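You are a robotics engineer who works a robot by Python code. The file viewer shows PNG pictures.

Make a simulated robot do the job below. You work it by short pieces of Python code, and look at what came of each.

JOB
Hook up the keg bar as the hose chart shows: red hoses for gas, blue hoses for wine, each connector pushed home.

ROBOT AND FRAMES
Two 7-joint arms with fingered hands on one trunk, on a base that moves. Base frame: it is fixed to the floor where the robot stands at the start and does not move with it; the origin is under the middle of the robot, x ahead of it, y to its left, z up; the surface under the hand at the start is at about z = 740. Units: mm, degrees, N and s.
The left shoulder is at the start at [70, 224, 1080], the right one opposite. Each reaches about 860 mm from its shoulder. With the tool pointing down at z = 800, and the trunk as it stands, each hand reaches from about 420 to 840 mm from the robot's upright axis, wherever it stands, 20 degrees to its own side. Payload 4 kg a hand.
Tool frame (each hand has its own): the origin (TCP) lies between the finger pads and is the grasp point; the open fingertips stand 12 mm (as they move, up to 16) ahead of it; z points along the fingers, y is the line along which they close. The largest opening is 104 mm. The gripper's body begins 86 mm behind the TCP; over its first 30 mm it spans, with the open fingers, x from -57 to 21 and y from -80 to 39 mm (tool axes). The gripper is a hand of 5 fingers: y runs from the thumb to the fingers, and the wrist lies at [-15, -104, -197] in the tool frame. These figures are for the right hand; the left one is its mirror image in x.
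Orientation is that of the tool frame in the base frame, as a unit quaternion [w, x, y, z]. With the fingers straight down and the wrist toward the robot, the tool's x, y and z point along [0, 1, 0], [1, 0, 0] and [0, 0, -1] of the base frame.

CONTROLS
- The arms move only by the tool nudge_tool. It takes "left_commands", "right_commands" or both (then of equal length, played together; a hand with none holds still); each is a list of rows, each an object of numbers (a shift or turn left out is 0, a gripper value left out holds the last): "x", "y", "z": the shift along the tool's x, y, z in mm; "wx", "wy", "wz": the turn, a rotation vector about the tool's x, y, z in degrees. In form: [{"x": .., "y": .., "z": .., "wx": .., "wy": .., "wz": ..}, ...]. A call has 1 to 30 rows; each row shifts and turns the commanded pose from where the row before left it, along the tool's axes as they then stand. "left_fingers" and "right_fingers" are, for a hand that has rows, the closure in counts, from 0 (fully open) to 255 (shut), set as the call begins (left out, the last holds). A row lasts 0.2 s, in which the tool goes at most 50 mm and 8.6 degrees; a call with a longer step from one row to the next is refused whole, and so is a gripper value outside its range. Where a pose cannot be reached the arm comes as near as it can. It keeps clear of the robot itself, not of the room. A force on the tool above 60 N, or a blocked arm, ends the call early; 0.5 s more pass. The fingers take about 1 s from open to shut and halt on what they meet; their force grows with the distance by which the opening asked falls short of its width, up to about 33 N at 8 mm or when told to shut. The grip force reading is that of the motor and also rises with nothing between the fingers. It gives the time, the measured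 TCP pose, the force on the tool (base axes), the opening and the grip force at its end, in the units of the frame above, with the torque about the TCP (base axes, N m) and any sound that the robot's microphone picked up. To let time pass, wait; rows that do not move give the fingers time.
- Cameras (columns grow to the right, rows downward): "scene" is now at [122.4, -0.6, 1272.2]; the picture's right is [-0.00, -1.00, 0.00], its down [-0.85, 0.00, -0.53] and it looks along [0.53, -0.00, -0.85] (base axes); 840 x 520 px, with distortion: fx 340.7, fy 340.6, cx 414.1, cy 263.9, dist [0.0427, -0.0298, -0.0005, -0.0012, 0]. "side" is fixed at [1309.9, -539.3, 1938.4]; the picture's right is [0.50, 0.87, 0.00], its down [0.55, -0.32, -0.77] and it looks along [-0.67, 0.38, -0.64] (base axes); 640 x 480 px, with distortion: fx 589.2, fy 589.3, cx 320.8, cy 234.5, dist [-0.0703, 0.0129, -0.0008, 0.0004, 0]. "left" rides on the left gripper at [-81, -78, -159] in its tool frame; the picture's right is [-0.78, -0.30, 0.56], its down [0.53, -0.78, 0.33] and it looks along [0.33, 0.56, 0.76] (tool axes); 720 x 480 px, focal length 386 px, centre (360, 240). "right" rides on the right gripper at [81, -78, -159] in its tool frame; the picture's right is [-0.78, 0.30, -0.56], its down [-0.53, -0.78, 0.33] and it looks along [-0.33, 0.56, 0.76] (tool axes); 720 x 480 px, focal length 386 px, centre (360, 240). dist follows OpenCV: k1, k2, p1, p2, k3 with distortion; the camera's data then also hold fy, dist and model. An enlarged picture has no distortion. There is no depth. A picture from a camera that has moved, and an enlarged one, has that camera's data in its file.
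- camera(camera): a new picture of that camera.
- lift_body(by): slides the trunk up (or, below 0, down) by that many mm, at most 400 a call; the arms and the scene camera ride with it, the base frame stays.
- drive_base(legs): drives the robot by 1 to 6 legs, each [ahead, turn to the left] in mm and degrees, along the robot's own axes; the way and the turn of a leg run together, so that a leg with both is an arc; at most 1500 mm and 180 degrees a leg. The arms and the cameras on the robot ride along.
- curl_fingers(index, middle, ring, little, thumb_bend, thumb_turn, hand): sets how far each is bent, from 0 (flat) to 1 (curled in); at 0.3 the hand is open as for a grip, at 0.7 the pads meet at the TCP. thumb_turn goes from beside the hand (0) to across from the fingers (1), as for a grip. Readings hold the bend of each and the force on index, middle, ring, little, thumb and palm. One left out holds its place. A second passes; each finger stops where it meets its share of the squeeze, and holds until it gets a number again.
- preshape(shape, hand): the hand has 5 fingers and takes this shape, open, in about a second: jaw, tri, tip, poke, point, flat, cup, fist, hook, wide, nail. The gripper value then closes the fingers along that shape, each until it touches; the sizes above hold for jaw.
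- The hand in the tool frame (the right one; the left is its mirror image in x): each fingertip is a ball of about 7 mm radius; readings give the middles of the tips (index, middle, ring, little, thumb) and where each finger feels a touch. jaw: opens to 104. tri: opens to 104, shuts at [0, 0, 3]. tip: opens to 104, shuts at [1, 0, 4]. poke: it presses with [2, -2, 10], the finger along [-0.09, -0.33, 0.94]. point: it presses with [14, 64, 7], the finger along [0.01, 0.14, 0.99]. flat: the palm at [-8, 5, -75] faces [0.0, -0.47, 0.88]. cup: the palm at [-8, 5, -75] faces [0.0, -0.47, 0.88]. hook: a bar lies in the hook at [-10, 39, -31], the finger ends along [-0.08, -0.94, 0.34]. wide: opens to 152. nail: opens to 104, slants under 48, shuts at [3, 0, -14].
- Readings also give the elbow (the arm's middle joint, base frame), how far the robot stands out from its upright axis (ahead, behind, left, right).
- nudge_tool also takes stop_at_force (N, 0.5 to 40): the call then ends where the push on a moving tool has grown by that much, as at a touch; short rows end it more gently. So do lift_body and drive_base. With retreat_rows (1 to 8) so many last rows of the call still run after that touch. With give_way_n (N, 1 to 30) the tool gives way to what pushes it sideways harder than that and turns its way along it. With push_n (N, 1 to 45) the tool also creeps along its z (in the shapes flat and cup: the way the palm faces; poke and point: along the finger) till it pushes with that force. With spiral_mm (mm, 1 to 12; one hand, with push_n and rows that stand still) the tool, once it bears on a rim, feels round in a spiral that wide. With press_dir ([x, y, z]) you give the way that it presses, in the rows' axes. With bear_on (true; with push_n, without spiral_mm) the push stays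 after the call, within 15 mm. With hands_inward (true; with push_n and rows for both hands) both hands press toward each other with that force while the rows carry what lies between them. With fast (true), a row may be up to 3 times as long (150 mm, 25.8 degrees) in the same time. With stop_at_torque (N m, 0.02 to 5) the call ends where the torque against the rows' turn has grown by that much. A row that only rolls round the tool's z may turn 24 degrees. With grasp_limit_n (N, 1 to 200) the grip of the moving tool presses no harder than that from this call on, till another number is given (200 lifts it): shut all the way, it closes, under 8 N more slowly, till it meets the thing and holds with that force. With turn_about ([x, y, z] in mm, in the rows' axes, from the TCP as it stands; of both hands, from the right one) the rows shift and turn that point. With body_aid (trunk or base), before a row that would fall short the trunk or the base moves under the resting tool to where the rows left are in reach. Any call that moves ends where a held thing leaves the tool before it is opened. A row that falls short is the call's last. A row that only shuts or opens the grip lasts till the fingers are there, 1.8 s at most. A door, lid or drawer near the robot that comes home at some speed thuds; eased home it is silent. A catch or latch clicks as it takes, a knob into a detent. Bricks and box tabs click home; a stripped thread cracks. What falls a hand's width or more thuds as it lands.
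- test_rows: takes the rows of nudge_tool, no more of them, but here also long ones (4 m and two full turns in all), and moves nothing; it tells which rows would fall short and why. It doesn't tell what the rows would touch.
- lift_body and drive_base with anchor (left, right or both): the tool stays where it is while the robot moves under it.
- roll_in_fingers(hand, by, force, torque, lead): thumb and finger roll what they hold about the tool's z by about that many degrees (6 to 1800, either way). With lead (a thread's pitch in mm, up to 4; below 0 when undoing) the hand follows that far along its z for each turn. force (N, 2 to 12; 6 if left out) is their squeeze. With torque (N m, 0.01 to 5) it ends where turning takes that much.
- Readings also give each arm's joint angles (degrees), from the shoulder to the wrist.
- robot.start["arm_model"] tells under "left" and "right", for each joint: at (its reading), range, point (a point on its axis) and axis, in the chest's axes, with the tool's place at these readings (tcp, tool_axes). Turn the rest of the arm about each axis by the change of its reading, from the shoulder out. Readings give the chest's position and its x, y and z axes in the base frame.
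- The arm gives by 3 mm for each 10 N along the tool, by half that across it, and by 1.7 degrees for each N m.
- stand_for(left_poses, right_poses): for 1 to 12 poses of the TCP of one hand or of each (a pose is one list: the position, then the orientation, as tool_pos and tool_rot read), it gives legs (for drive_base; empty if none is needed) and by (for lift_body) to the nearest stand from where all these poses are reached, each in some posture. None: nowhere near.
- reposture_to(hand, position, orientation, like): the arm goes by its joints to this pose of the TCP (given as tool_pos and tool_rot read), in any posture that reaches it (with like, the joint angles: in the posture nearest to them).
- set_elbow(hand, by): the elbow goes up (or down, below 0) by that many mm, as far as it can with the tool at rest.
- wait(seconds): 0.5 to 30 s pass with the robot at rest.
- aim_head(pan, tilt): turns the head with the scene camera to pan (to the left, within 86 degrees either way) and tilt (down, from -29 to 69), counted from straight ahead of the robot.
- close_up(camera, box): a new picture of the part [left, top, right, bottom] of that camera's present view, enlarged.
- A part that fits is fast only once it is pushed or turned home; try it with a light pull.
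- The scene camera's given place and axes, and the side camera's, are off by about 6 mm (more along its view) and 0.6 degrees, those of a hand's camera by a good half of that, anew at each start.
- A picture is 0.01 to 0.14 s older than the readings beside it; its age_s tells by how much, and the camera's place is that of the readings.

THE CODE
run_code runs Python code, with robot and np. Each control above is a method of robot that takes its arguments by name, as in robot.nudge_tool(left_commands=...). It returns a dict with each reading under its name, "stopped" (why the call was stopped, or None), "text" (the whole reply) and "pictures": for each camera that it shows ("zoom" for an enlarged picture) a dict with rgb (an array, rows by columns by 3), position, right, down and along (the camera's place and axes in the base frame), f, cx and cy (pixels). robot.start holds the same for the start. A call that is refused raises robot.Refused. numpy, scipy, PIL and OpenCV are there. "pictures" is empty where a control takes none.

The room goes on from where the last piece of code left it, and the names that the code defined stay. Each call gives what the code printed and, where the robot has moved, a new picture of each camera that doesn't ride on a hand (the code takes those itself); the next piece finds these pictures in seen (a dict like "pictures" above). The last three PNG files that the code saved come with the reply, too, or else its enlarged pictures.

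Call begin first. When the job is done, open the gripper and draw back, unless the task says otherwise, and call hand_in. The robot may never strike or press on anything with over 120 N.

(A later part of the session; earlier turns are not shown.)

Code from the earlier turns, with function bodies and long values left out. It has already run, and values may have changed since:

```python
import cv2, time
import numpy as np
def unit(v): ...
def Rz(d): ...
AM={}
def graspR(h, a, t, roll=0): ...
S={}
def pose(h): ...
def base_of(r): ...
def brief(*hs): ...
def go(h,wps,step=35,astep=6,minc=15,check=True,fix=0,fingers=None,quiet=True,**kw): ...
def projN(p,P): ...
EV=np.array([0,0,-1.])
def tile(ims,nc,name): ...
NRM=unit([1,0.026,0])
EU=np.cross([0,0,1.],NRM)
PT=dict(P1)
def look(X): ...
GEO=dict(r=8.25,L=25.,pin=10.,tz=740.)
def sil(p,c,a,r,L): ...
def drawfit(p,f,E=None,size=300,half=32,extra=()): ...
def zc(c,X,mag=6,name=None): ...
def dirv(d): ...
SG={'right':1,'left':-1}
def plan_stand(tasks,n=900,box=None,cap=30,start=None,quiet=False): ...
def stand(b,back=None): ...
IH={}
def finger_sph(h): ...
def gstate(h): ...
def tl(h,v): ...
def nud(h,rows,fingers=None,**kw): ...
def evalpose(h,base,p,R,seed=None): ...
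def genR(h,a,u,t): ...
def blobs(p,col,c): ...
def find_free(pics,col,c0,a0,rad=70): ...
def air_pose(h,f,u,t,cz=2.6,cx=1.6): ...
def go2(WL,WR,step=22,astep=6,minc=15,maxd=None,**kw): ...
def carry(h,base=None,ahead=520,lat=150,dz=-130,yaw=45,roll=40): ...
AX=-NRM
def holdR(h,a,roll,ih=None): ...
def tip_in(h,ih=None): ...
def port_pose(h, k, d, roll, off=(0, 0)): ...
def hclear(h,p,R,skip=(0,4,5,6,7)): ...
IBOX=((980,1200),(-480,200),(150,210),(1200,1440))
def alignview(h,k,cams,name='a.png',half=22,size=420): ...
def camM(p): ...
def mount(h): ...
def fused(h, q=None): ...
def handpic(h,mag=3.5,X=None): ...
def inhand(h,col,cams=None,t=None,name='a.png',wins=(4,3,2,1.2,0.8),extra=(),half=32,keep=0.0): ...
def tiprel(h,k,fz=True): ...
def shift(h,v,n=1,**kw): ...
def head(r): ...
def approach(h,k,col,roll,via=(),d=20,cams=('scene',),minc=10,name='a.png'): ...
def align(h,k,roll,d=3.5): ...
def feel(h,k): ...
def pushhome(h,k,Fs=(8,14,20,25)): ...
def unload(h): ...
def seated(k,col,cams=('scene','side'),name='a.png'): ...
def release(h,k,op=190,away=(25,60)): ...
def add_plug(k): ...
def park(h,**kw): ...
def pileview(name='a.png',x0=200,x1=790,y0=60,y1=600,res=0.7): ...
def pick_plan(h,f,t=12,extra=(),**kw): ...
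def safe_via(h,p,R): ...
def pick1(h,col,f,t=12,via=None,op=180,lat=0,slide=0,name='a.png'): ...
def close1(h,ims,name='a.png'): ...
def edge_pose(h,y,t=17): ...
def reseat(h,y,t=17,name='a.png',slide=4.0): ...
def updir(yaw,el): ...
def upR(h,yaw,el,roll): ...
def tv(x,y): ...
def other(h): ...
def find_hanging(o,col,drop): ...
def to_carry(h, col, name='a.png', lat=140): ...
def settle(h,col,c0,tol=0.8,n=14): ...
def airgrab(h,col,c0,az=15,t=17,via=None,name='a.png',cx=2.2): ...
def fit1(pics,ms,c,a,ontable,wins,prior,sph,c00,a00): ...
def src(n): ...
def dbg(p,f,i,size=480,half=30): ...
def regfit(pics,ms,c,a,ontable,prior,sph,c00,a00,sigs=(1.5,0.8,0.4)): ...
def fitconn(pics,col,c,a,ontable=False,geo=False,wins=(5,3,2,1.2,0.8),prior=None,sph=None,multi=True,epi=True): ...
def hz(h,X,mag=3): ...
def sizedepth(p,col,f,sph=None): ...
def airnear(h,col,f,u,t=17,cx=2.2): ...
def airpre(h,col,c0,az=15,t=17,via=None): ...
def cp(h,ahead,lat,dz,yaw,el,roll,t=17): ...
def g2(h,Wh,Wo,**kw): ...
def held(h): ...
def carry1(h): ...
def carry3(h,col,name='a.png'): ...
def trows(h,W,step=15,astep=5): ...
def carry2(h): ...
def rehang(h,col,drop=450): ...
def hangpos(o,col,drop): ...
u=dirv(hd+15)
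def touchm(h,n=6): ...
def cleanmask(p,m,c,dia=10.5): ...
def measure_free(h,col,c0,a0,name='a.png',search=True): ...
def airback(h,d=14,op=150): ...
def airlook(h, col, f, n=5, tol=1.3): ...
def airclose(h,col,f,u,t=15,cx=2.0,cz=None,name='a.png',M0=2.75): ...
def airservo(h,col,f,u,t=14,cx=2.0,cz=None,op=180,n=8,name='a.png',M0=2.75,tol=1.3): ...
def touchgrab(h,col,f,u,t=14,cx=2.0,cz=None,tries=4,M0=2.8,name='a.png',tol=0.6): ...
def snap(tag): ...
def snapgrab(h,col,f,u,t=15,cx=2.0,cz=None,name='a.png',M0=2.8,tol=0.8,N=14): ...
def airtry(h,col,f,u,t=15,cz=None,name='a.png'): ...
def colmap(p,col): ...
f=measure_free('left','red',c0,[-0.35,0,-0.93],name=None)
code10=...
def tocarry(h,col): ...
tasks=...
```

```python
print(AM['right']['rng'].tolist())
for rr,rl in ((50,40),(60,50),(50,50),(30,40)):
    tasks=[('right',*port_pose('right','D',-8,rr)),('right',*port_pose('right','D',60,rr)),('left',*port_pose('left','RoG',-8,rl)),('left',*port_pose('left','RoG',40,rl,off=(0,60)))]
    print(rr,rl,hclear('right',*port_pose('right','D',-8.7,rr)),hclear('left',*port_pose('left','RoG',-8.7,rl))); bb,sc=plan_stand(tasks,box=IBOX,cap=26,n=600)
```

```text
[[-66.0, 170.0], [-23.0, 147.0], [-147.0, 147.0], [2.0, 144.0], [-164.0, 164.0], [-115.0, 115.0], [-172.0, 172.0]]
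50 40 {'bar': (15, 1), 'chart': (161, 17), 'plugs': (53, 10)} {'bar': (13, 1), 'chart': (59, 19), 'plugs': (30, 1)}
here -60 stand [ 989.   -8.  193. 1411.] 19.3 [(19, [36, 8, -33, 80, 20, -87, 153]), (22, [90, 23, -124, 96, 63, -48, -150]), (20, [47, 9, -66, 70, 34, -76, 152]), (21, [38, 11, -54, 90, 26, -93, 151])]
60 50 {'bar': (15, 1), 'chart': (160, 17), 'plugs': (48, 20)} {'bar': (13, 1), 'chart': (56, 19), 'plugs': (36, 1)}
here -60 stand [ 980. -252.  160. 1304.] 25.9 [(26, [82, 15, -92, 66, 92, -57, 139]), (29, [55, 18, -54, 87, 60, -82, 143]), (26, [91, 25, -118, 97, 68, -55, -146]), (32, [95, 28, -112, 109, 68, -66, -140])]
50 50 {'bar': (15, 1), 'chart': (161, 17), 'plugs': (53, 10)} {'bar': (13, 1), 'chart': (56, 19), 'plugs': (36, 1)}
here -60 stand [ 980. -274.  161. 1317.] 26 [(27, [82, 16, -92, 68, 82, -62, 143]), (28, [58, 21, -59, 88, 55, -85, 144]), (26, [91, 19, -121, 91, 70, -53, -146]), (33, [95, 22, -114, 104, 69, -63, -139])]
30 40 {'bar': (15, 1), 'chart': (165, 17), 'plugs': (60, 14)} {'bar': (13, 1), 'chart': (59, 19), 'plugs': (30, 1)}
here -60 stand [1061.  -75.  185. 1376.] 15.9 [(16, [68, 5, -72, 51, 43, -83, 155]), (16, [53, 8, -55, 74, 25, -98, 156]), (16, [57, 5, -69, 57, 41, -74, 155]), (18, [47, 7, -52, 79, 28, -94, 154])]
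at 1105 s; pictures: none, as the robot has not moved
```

```python
stand((1000,-20,192,1420)); gstate('left'); gstate('right'); b=base_of(S); print(b)
for rr in (40,50): print([(round(e[0]),e[1].round(0)) for e in [evalpose('right',b,*port_pose('right','D',d,rr)) for d in (-8,30)]])
for rr in (40,50): print([(round(e[0]),e[1].round(0)) for e in [evalpose('left',b,*port_pose('left','RoG',d,rr)) for d in (-8,30)]])
brief('left'); brief('right'); look(PT['D'])
```

```text
drive clear [(170, False), (131, True)] end 159
base [998.8, -16.5, -169.1]
   gap 9.1 F [7.8, 3.8, 0.1, 0.1, 12.1, 0.0] d [[-1.0, -4.2, -0.3], [0.9, -3.8, -2.9], [-0.4, 4.4, -0.5]] touch [[-8.7, 5.5, 4.2], [9.2, 6.1, 0.7], [0.1, -9.2, 2.3]]
   gap 7.4 F [6.2, 5.6, 0.0, 0.0, 11.8, 0.0] d [[0.2, -5.4, 0.8], [0.8, -3.7, -1.4], [-0.5, 4.4, -0.5]] touch [[9.1, 7.7, 5.4], [-7.8, 6.6, 2.4], [-0.9, -7.3, 2.2]]
(997.2, -17.1, -168.97099303972504, 1420.4)
[(17, array([ 43.,   6., -42.,  72.,  18., -90., 155.])), (17, array([ 36.,   6., -39.,  82.,  13., -95., 155.]))]
[(19, array([ 39.,   9., -37.,  76.,  23., -84., 153.])), (19, array([ 32.,   8., -34.,  85.,  18., -89., 153.]))]
[(19, array([ 47.,   9., -66.,  68.,  34., -74., 153.])), (20, array([ 38.,  11., -58.,  78.,  25., -81., 152.]))]
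[(23, array([ 44.,  12., -62.,  69.,  41., -68., 148.])), (24, array([ 34.,  13., -53.,  79.,  32., -74., 147.]))]
t 1112.9 stopped None base [ 997.2  -17.1 -169.  1420.4]
  left [488.3, -222.6, 1286.4] [-0.356, 0.925, -0.102, -0.081] F [-0.1, -0.2, 0.1] gap 9.1 grip 13.7 q [71.0, 33.0, -50.0, 102.0, 73.0, -108.0, 128.0]
t 1112.9 stopped None base [ 997.2  -17.1 -169.  1420.4]
  right [447.1, -15.5, 1287.3] [-0.013, -0.278, 0.888, -0.365] F [0.9, 0.6, -0.3] gap 7.4 grip 11.9 q [77.0, 37.0, -59.0, 102.0, 78.0, -102.0, 129.0]
at 1114 s; pictures: scene, side
```

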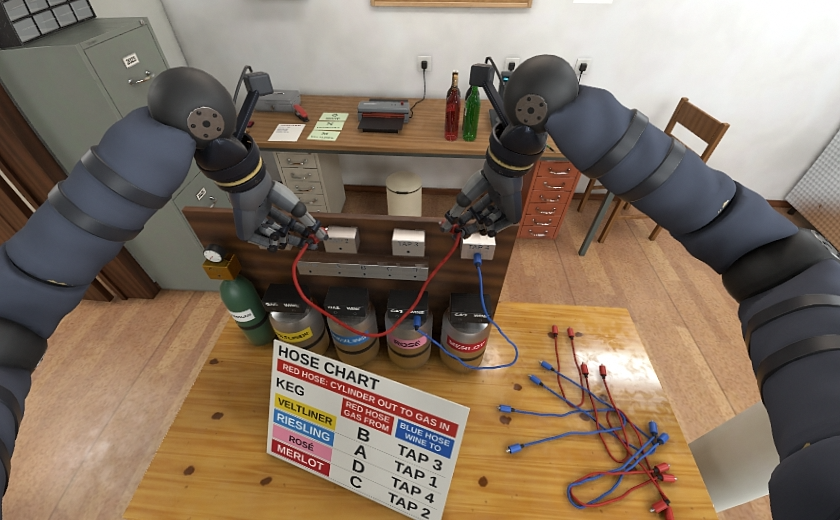

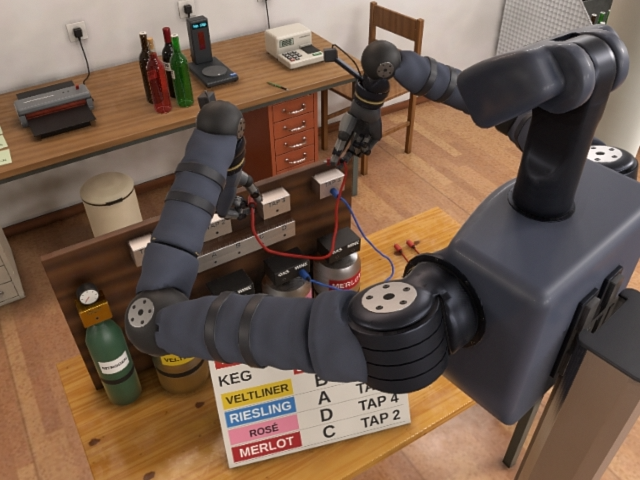

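```python
wl=(np.array([460,-270,1150.]),graspR('left',dirv(b[2]-25),20,-40))
r=go2([wl],[port_pose('right','D',65,48,off=(0,50))],step=15,minc=15)
f=approach('right','D','red',48); touchm('right',2); touchm('left',2)
```

```text
t 1120.2 stopped None base [ 996.5  -17.4 -169.  1417.4]
  right [375.5, -82.9, 1036.2] [-0.19, 0.102, 0.894, -0.394] F [0.5, -0.3, -0.1] gap 7.4 grip 12.2 q [39.0, 13.0, -44.0, 83.0, 25.0, -86.0, 160.0]
right c [3.37 0.79 4.97] tilt 19.4 yaw -2.5 tip [24.05 -0.16 12.26] [28, 18] (0.39, 0.117, 4.27, [-2.7])
(array([18.94,  2.5 , -0.86]), array([5.09, 4.1 ]))
   touch z [4.9 1.7 1.8] M 2.80 dz [ 0.3 -2.1 -0.9] dx [0.  0.4 0.2] x [ 9.  -8.2 -0.2] y [ 7.4  6.9 -7.2] gap 7.4 F [6.3, 5.7, 11.9]
   touch z [4.2 1.5 2.6] M 2.78 dz [-0.3 -2.  -0.6] dx [-0.7 -1.4  0.4] x [-8.4  7.5 -0. ] y [ 5.4  6.2 -9. ] gap 8.9 F [7.5, 4.5, 12.2]
at 1121 s; pictures: scene, side, a.png
```

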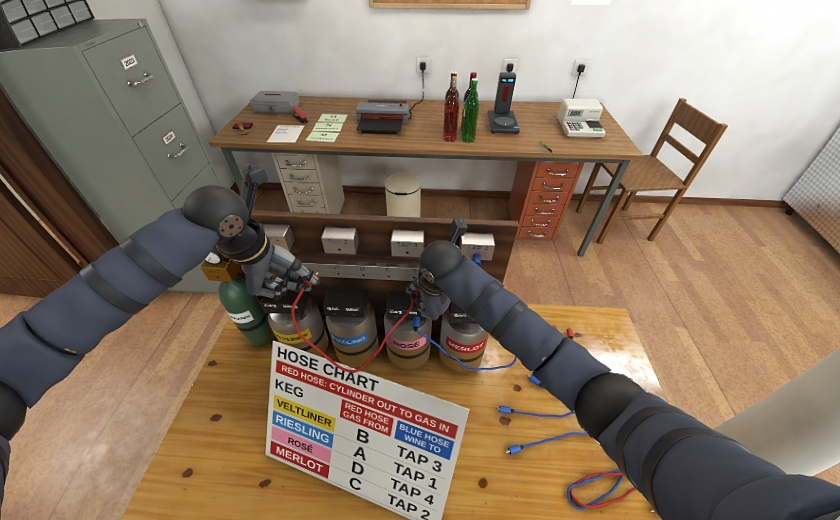

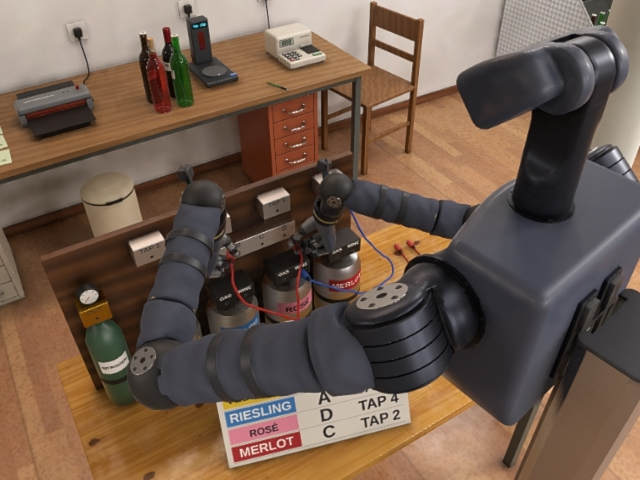

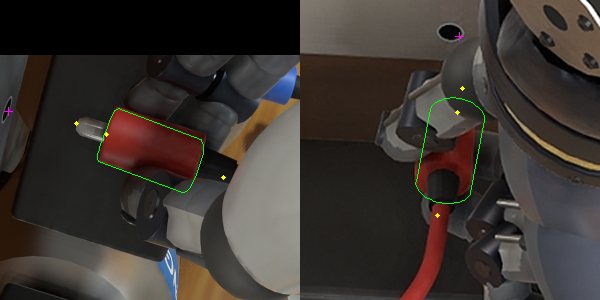

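```python
code10+=r'''
def setIH(h,c,tilt,yaw):
    t,y=np.radians([tilt,yaw]); IH[h]=(np.array(c,float),np.array([SG[h]*np.cos(t)*np.cos(y),np.sin(y),np.sin(t)*np.cos(y)]))
def portview(h,k,name='a.png',cams=('scene',),half=30):
    p,R=pose(h); X=PT[k]+NRM*8; q=hz(h,X,4); p,R=pose(h); f=dict(c=p+R@IH[h][0],a=R@IH[h][1],r=GEO['r'],L=GEO['L']); ims=[]
    for pic in [q]+[zc(c,X,mag=6) for c in cams]:
        g=dict(f); im=np.asarray(pic['rgb']).astype(np.uint8).copy(); kk=pic['f']/((X-pic['position'])@pic['along']); u=projN(pic,X); s=400/(2*half*kk)
        M=np.float32([[s,0,200-s*u[0]],[0,s,200-s*u[1]]]); im=cv2.warpAffine(im,M,(400,400),flags=cv2.INTER_CUBIC); T=lambda v:np.round((np.asarray(v)-u)*s+200).astype(np.int32)
        V,_=sil(pic,f['c'],f['a'],f['r'],f['L']); cv2.polylines(im,[T(V)],True,(0,255,0),1)
        for d in (f['L']/2+GEO['pin'],f['L']/2): cv2.circle(im,tuple(int(v) for v in T(projN(pic,f['c']+f['a']*d))),2,(255,255,0),-1)
        th=np.linspace(0,2*np.pi,30); ring=PT[k]+3.2*(np.cos(th)[:,None]*EU+np.sin(th)[:,None]*EV); cv2.polylines(im,[T(projN(pic,ring))],True,(255,0,255),1)
        ims.append(im)
    if name: tile(ims,len(ims),name)
    return ims
def recheck(h,col):
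    old=IH[h]; f=inhand(h,col,cams=(h,),name=None,wins=(2,1.2,0.8),keep=0.5); d=np.linalg.norm(tip_in(h)-tip_in(h,old))
    if f['n'][0]<30 or f['rms'][0]>0.35 or d>3.5: IH[h]=old; print('  kept the old in-hand pose',round(d,1))
    return f
def approach(h,k,col,roll,via=(),d=20,minc=10,name='a.png'):
    p,R=port_pose(h,k,d,roll)
    go(h,list(via)+[(p,R)],step=18,minc=minc); look(PT[k]); brief(h); recheck(h,col); print(tiprel(h,k))
'''
open('/workdir/runs/start0/lib10.py','w').write(code10); exec(code10)
setIH('right',[3.72,0.57,2.23],25.7,-3.0); recheck('right','red')
align('right','D',48); portview('right','D',cams=('scene','side'))
```

```text
right c [4.54 0.77 2.25] tilt 26.4 yaw -3.1 tip [24.18 -0.42 11.98] [49] (0.24, 0.083, 1.07, [])
aligned [ 3.05 -2.37 -0.58]
aligned [ 2.3  -0.72 -0.92]
at 1123 s; pictures: scene, side, a.png
```

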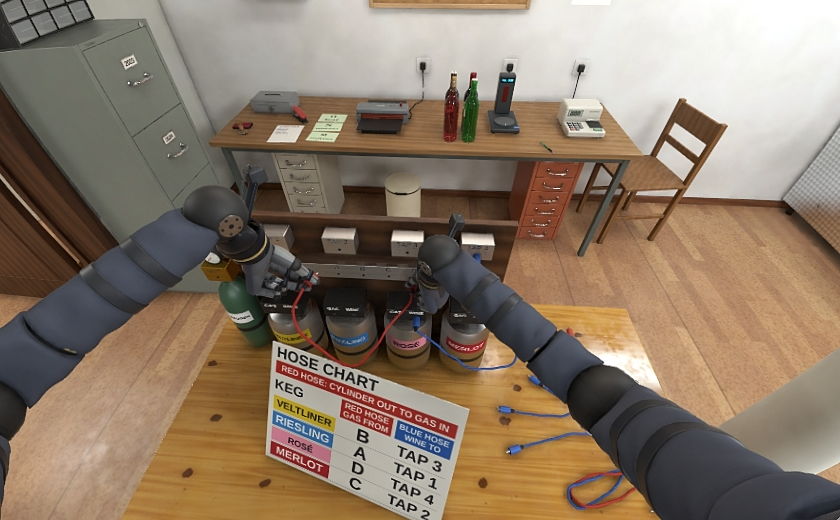

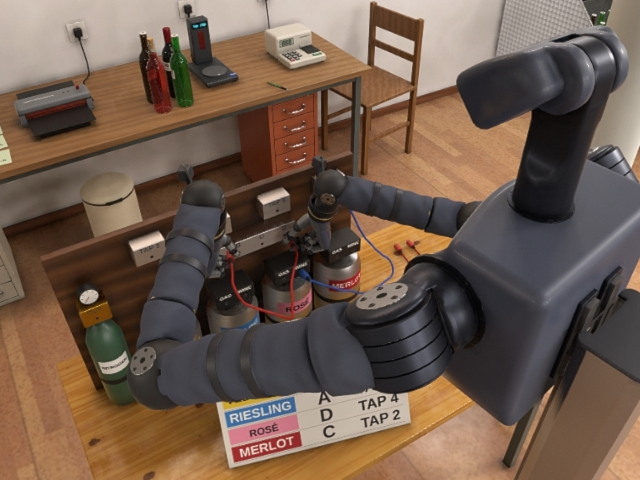

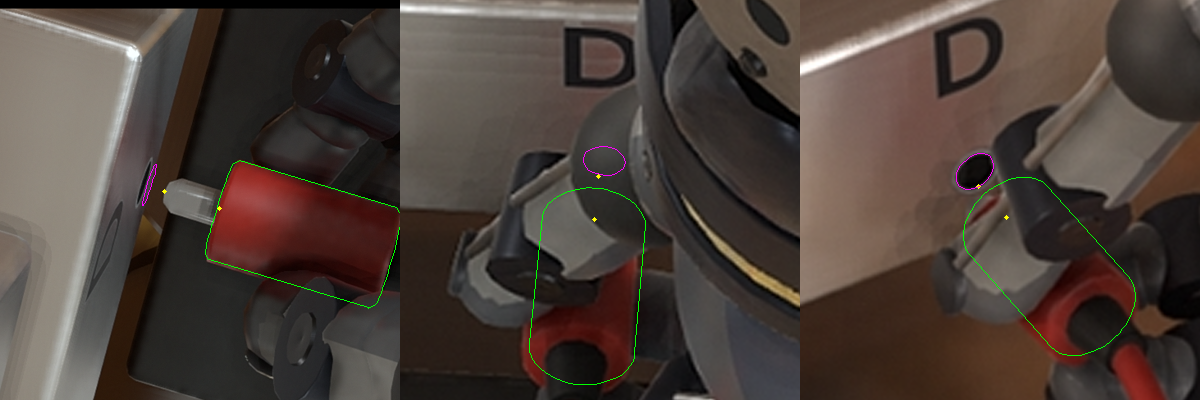

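```python
nud('right',[{}]*2,255,grasp_limit_n=20); e=feel('right','D'); touchm('right',2); portview('right','D',cams=('side',))
```

```text
feel [ 0.03 -0.74  0.39] [-0.02  0.1 ] [-0.3, 0.8, 2.6] True
   touch z [4.3 1.9 1.6] M 2.58 dz [ 0.3 -2.7 -2. ] dx [-1.9 -0.2 -0.6] x [ 7.6 -8.6 -0.1] y [ 8.   6.6 -7. ] gap 6.6 F [9.5, 10.1, 20.3]
at 1126 s; pictures: scene, side, a.png
```

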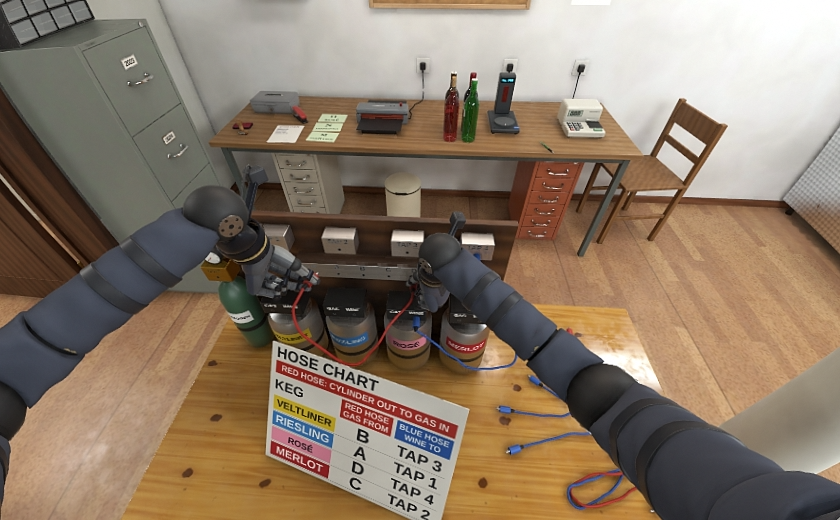

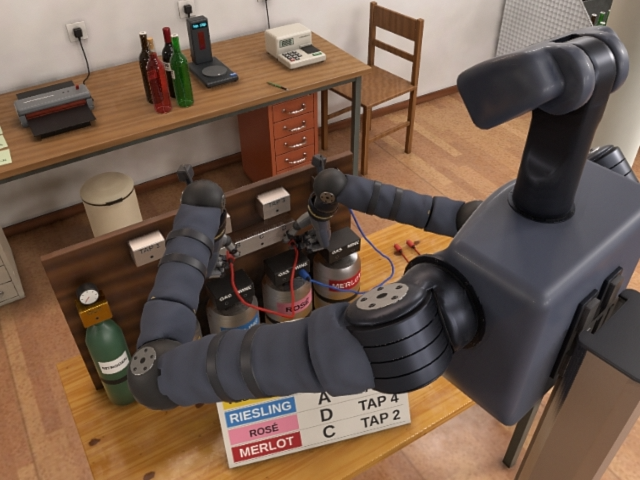

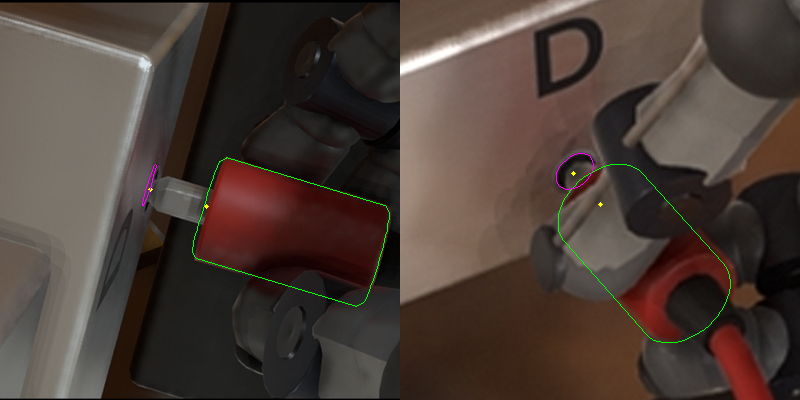

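```python
code10+=r'''
def pushhome(h,k,Fs=(7,13,19,24)):
    for F in Fs:
        r=nud(h,[{}]*5,push_n=F,press_dir=tl(h,AX)); e,a=tiprel(h,k); print(F,head(r),S[h+'_force'],e)
        if 'snap' in str(r.get('heard')): 
            r=nud(h,[{}]*3,push_n=F,press_dir=tl(h,AX)); print('  ',head(r),S[h+'_force'],tiprel(h,k)[0]); return True
        if (F<9 and e[0]>-1.6) or (9<F<15 and e[0]>-3.0) or r['stopped']: break
    return False
'''
open('/workdir/runs/start0/lib10.py','w').write(code10); exec(code10)
shift('right',np.array([0,0,0.8])); ok=pushhome('right','D'); print(ok); touchm('right',2); portview('right','D',cams=('side',))
```

```text
7 [] [4.8, 1.4, -0.6] [-3.8   1.39  1.01]
13 [] [9.6, 1.3, 0.0] [-4.76  0.26  1.82]
19 [] [16.6, 1.7, 1.5] [-7.85  0.39 -0.35]
24 [] [19.6, 0.0, -3.0] [-12.59  -0.02  -2.91]
False
   touch z [ 3.5 -0.2  0.2] M 1.18 dz [-0.4 -4.6 -0.8] dx [2.3 1.4 2.2] x [10.  -9.3 -4.8] y [10.2  7.1 -3.4] gap 6.5 F [18.1, 7.6, 17.7]
at 1133 s; pictures: scene, side, a.png
```

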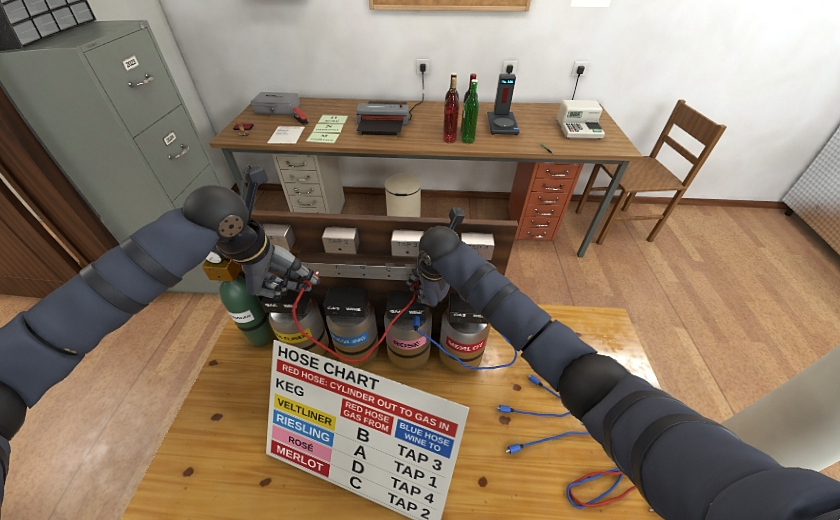

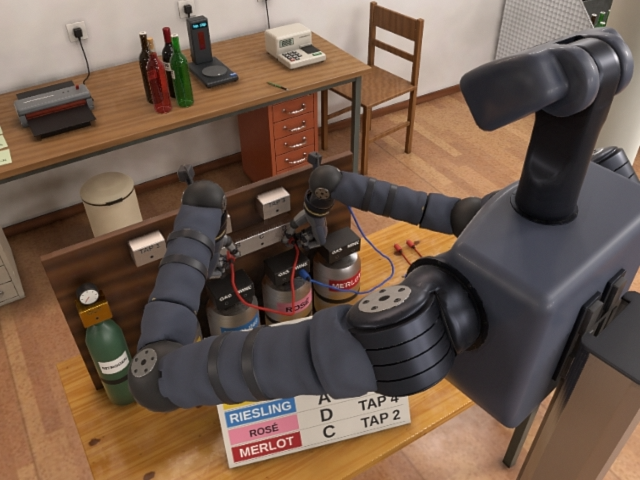

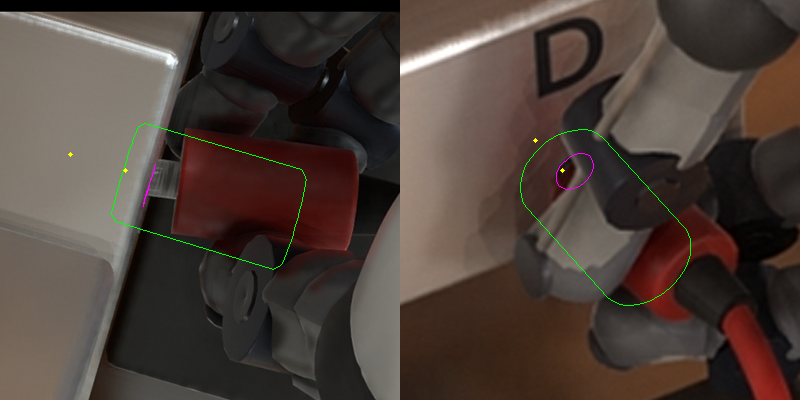

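```python
print(src('unload')[1]); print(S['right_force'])
r=nud('right',[{}]*4,push_n=4,press_dir=tl('right',AX)); print(S['right_force'],tiprel('right','D')); touchm('right',3); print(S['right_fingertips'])
X=PT['D']+NRM*17; pics=[hz('right',X,4),zc('side',X,mag=6),zc('scene',X,mag=6)]
f=fitconn(pics[:2],'red',PT['D']+NRM*17.5+EU*2,unit(AX-EU*0.15),sph=finger_sph('right'),prior=lambda cc,aa:np.r_[((cc+aa*17.5-PT['D'])@EU)*0.7,(cc+aa*17.5-PT['D'])[2]*0.7])
d=f['c']+f['a']*(13.25+8.7)-PT['D']; print('tip',d@NRM,d@EU,d[2],'ang',np.degrees([f['a']@EU,f['a'][2]]),f['n'],f['rms'])
p,R=pose('right'); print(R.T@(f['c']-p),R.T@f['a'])
tile([drawfit(q,f,size=400,extra=[PT['D']]) for q in pics],3,'a.png')
```

```text
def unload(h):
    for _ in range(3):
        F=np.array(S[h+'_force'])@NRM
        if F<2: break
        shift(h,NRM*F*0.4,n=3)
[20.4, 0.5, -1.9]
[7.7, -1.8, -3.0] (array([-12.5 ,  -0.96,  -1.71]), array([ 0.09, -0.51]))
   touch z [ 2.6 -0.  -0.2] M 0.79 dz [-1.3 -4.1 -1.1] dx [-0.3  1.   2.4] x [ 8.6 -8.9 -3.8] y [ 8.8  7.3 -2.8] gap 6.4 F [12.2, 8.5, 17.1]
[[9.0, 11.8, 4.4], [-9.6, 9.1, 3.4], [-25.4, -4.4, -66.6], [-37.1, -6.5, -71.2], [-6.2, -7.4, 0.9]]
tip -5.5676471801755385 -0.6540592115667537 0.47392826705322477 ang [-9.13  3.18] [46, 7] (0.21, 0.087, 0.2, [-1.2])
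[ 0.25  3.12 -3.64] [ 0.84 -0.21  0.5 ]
at 1135 s; pictures: scene, side, a.png
```

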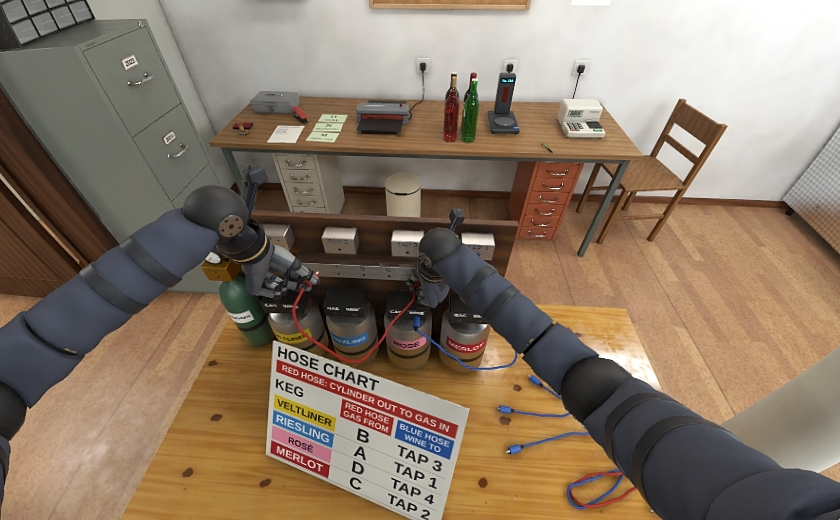

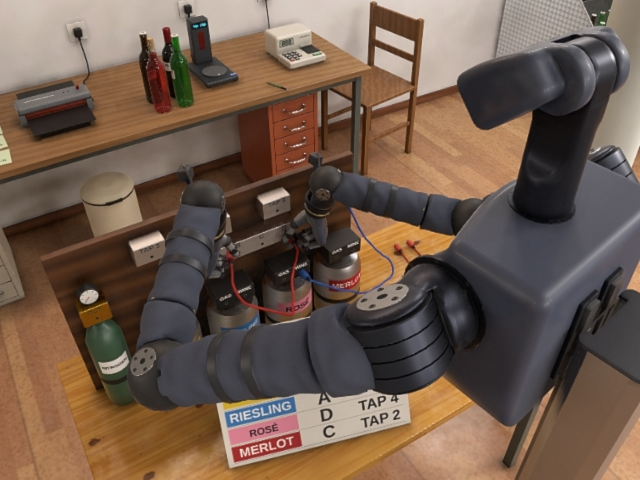

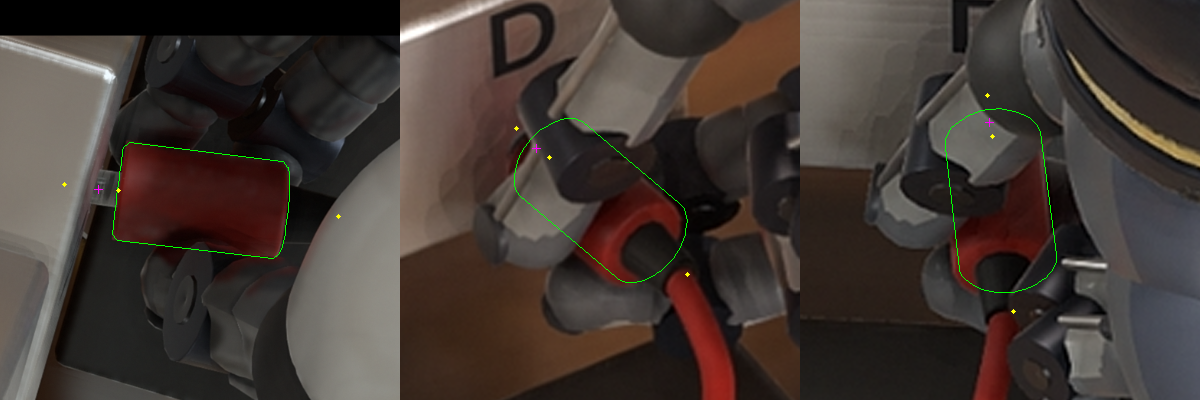

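```python
shift('right',-EU*2.2+NRM*1.2+np.array([0,0,0.3]),n=3); nud('right',[{}]*2); print(S['right_force'])
nud('right',[{}]*4,207); print(S['right_force'],S['right_finger_gap'],S['right_finger forces'])
code10+=r'''
def inport(h,k,col,depth=5.0,cams=('side',),name='a.png'):
    X=PT[k]+NRM*17; pics=[hz(h,X,4)]+[zc(c,X,mag=6) for c in cams]; hole=PT[k]
    def pr(cc,aa):
        s=((hole-cc)@NRM)/(aa@NRM); q=cc+aa*s-hole; return np.r_[(q@EU)*0.7,q[2]*0.7,(aa-AX)*2]
    f=fitconn(pics[:2],col,hole+NRM*(21.95-depth),AX,sph=finger_sph(h),prior=pr,wins=(3,))
    d=f['c']+f['a']*21.95-hole; p,R=pose(h); print('tip',np.round([d@NRM,d@EU,d[2]],1),'ang',np.degrees([f['a']@EU,f['a'][2]]).round(0),f['n'],f['rms'],'in hand',(R.T@(f['c']-p)).round(1),(R.T@f['a']).round(2))
    f['depth']=-d@NRM; f['ims']=[drawfit(q,f,size=400,extra=[hole]) for q in pics]
    if name: tile(f['ims'],len(pics),name)
    return f
'''
open('/workdir/runs/start0/lib10.py','w').write(code10); exec(code10)
f=inport('right','D','red',cams=('side','scene'))
```

```text
[5.3, -0.5, -3.3]
[0.2, -0.4, -0.1] 21.0 [0.0, 0.0, 0.0, 0.1, 0.0, 0.0]
tip [-4.4 -0.3  0.2] ang [-3.  2.] [74, 41] (0.36, 0.109, 0.16, [-0.6]) in hand [ 0.8  1.6 -4.7] [ 0.88 -0.12  0.46]
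at 1139 s; pictures: scene, side, a.png
```

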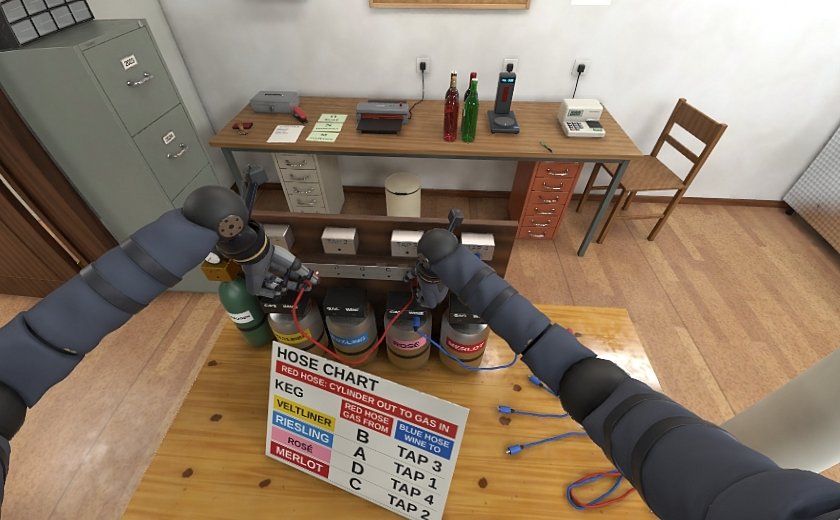

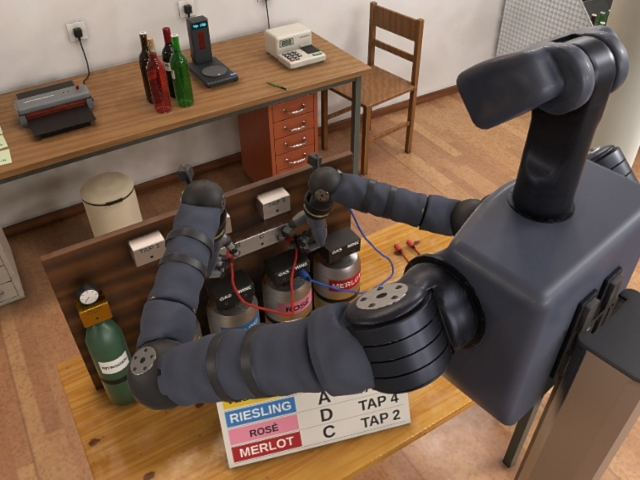

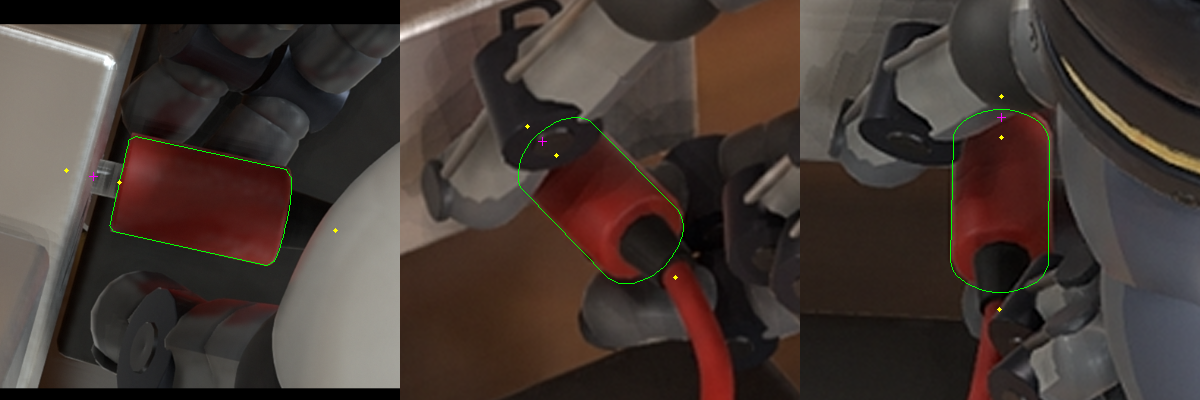

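```python
code10+=r'''
def regrip_port(h,k,f,roll,t=15,cx=4.8,cz=2.6,N=25):
    setIH(h,[SG[h]*cx,0,cz],t,0); p,R=port_pose(h,k,-f['depth'],roll); S[h+'_tool_pos']=fused(h)[0].tolist()
    nud(h,[{}]*2,195); r=go(h,[(p,R)],step=3,astep=3,check=False,stop_at_force=3)
    if r['stopped']: return False
    e,_=tiprel(h,k); d=e-[-f['depth'],0,0]; print('regrip err',d.round(1))
    if np.linalg.norm(d)>1.0: shift(h,-(NRM*d[0]+EU*d[1]+np.array([0,0,d[2]]))*0.6)
    nud(h,[{}]*6,255,grasp_limit_n=N); M=touchm(h,3); print(S[h+'_force']); return M
'''
open('/workdir/runs/start0/lib10.py','w').write(code10); exec(code10)
M=regrip_port('right','D',f,45); print(hclear('right',*pose('right'))); f=inport('right','D','red')
```

```text
OFF right 6.3 0.6 t: 1140.9
left_tool_pos: [460.1, -271.0, 1148.5]
left_tool_rot: [-0.353, 0.926, -0.053, -0.119]
left_force: [-0.5, -0.4, 0.3]
left_torque: [0.0, -0.01, -0.03]
left_finger_gap: 8.7
left_grip_force: 14.4
left_shape: tri
left_bend: [0.68, 0.68, 1.0, 1.0, 0.65, 1.0]
left_finger forces: [8.8, 4.1, 0.0, 0
regrip err [-4.   0.5  3.9]
   touch z [4.7 1.8 2.1] M 2.88 dz [ 1.  -2.9  0.2] dx [0.2 1.6 1. ] x [ 8.8 -8.1  0.8] y [ 8.2  7.  -8.1] gap 9.4 F [13.3, 10.7, 22.3]
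[0.6, 1.2, 0.8]
{'bar': (16, 2), 'chart': (174, 12), 'plugs': (47, 18)}
tip [-3.4 -0.6 -0.2] ang [-5. -3.] [41, 20] (0.36, 0.109, 0.26, [0.6]) in hand [2.3 0.2 1.2] [ 0.93 -0.01  0.36]
at 1145 s; pictures: scene, side, a.png
```

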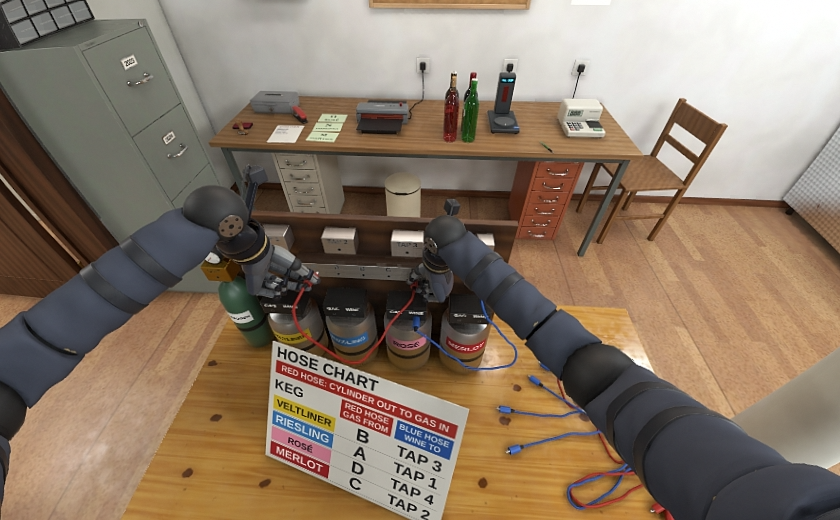

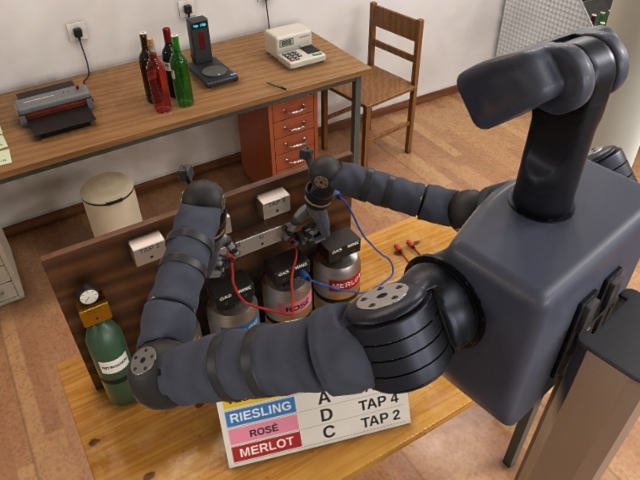

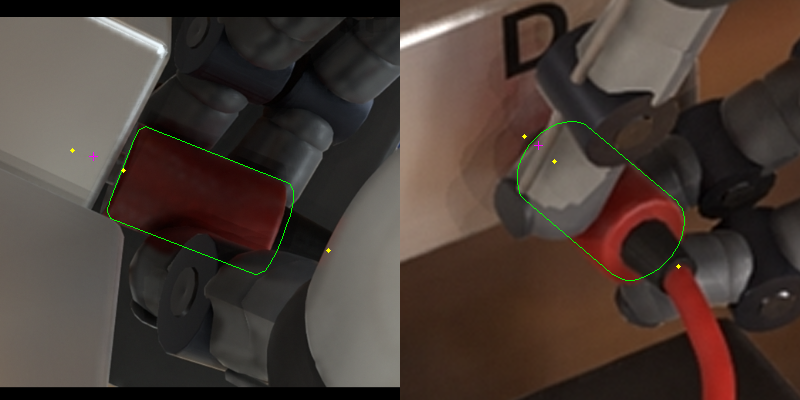

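```python
nud('right',[{}]*3,200); shift('right',NRM*2.2,n=2); nud('right',[{}]*2); nud('right',[{}]*6,255,grasp_limit_n=25); touchm('right',3); print(S['right_force'],S['right_fingertips'],tiprel('right','D'))
im0=portview('right','D',cams=('side',),name=None)
ok=pushhome('right','D',Fs=(10,16,21)); print(ok); touchm('right',2); print(S['right_fingertips']); tile(im0+portview('right','D',cams=('side',),name=None),4,'a.png')
```

```text
touch z [ 4.8 -2.1  0.6] M 1.07 dz [ 0.9 -3.7 -1.7] dx [-1.4  1.8  1.3] x [ 10.  -12.    1.3] y [ 9.3  4.8 -6.1] gap 7.7 F [16.4, 7.0, 22.1]
[2.8, 1.5, 0.7] [[11.4, 13.3, 3.9], [-13.8, 6.4, 1.6], [-25.4, -5.2, -64.8], [-37.3, -5.7, -69.5], [0.0, -10.9, 2.3]] (array([-3.64,  1.08,  1.46]), array([-0.24,  0.45]))
10 [] [8.6, 2.5, 0.7] [-5.17  1.38  0.83]
16 [] [13.0, 2.1, -0.3] [-5.88  0.73 -0.15]
21 [] [18.3, 2.3, -0.1] [-8.52  1.27 -0.19]
False
   touch z [ 5.  -0.3  1.2] M 1.93 dz [ 0.4 -2.9 -0.7] dx [-0.1  0.8  1.2] x [  9.8 -12.6  -2.8] y [ 9.2  6.6 -4.3] gap 7.1 F [16.4, 10.4, 21.8]
[[9.8, 11.9, 4.6], [-13.3, 7.9, 2.6], [-25.4, -5.2, -64.8], [-37.3, -5.7, -69.5], [-4.0, -8.7, 1.9]]
at 1155 s; pictures: scene, side, a.png
```

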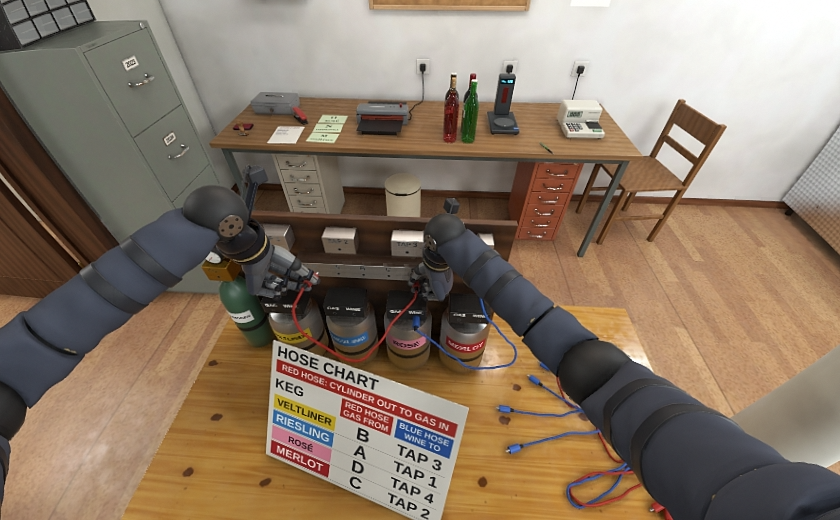

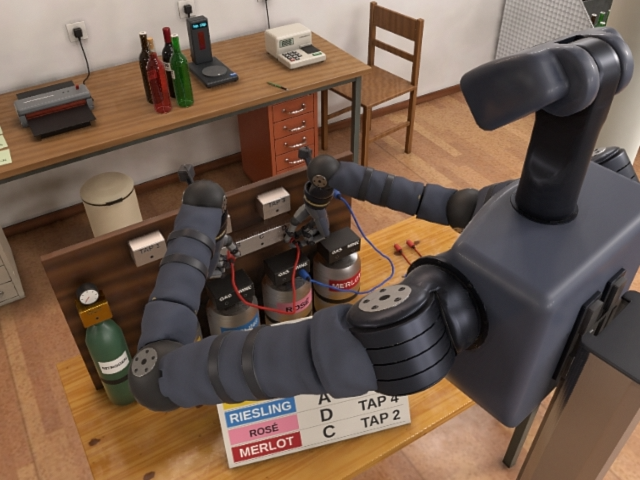

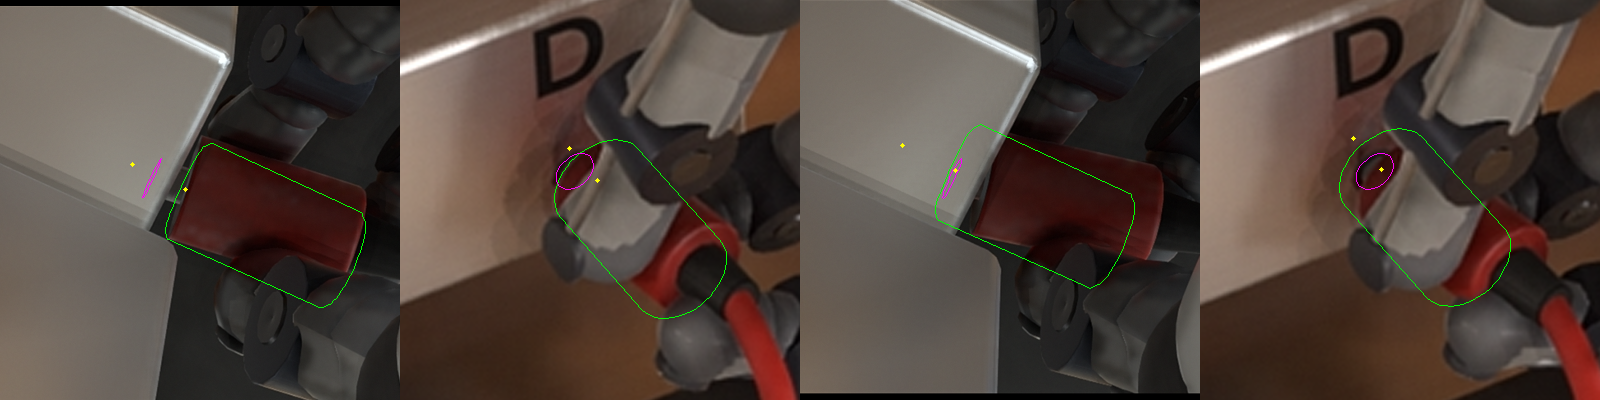

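```python
f=inport('right','D','red',name=None); ims=f['ims']
la=np.array([f['a']@EU,f['a'][2]]); mv=(EU*la[0]+np.array([0,0,la[1]]))*17; print('move',mv)
shift('right',np.clip(mv,-3,3),n=3); nud('right',[{}]*2); print(S['right_force']); f=inport('right','D','red',name=None); ims+=f['ims']; tile(ims,4,'a.png')
```

```text
tip [-2.8 -0.7  0.2] ang [-14.   1.] [37, 10] (0.24, 0.093, 0.27, [1.2]) in hand [ 0.2  2.3 -1.3] [ 0.9  -0.17  0.4 ]
move [ 0.1  -4.02  0.21]
[16.1, 6.1, 0.5]
tip [-2.9 -0.4 -0.1] ang [-14.   0.] [32, 9] (0.29, 0.089, 0.39, [2.1]) in hand [-0.7  3.5 -1.1] [ 0.9  -0.17  0.4 ]
at 1156 s; pictures: scene, side, a.png
```

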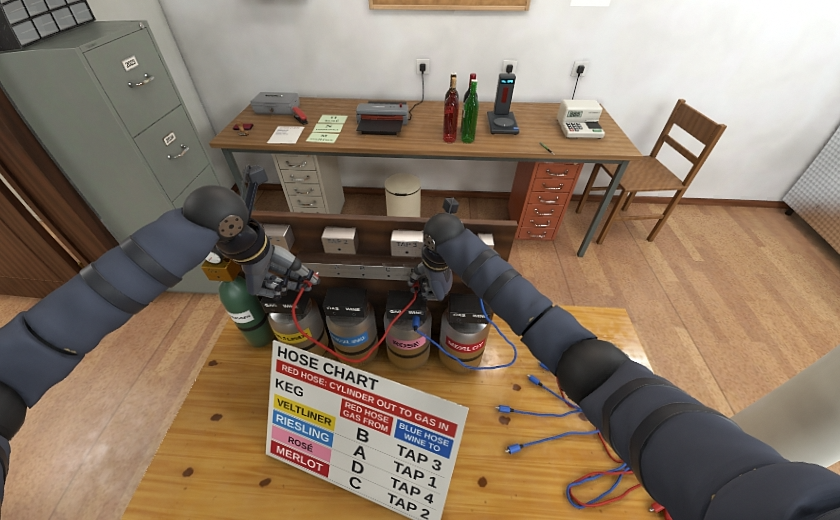

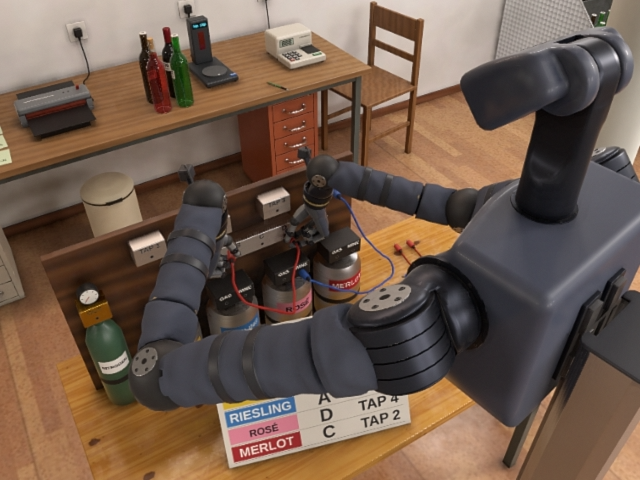

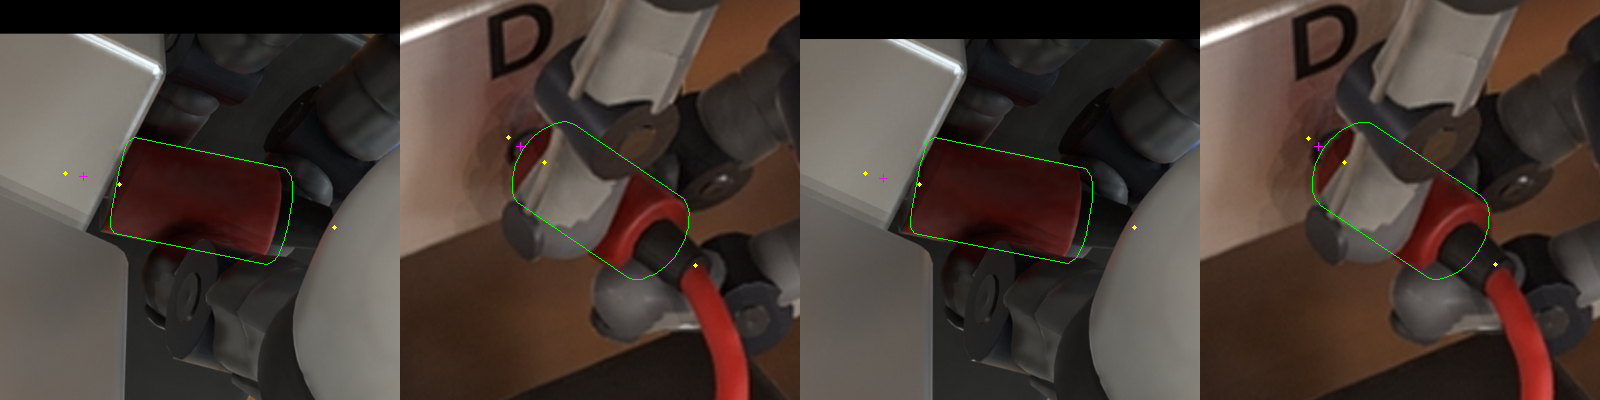

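```python
shift('right',EU*2.5+NRM*3,n=3); unload('right'); print(S['right_force']); nud('right',[{}]*4,200); nud('right',[{}]*2); print(S['right_force']); brief('right')
f=inport('right','D','red',cams=('side','scene'))
```

```text
[1.2, -0.7, 0.0]
[1.0, 0.5, -0.2]
t 1161.6 stopped None base [ 996.7  -17.3 -169.  1419.1]
  right [348.9, -84.4, 1037.0] [-0.118, 0.033, 0.916, -0.382] F [1.0, 0.5, -0.2] gap 24.1 grip 0.1 q [46.0, 10.0, -42.0, 70.0, 32.0, -87.0, 143.0]
tip [-1.5  0.3 -0. ] ang [-4. -0.] [65, 47] (0.35, 0.126, 0.16, [1.5]) in hand [-0.1  1.2  1.5] [ 0.95 -0.03  0.31]
at 1162 s; pictures: scene, side, a.png
```

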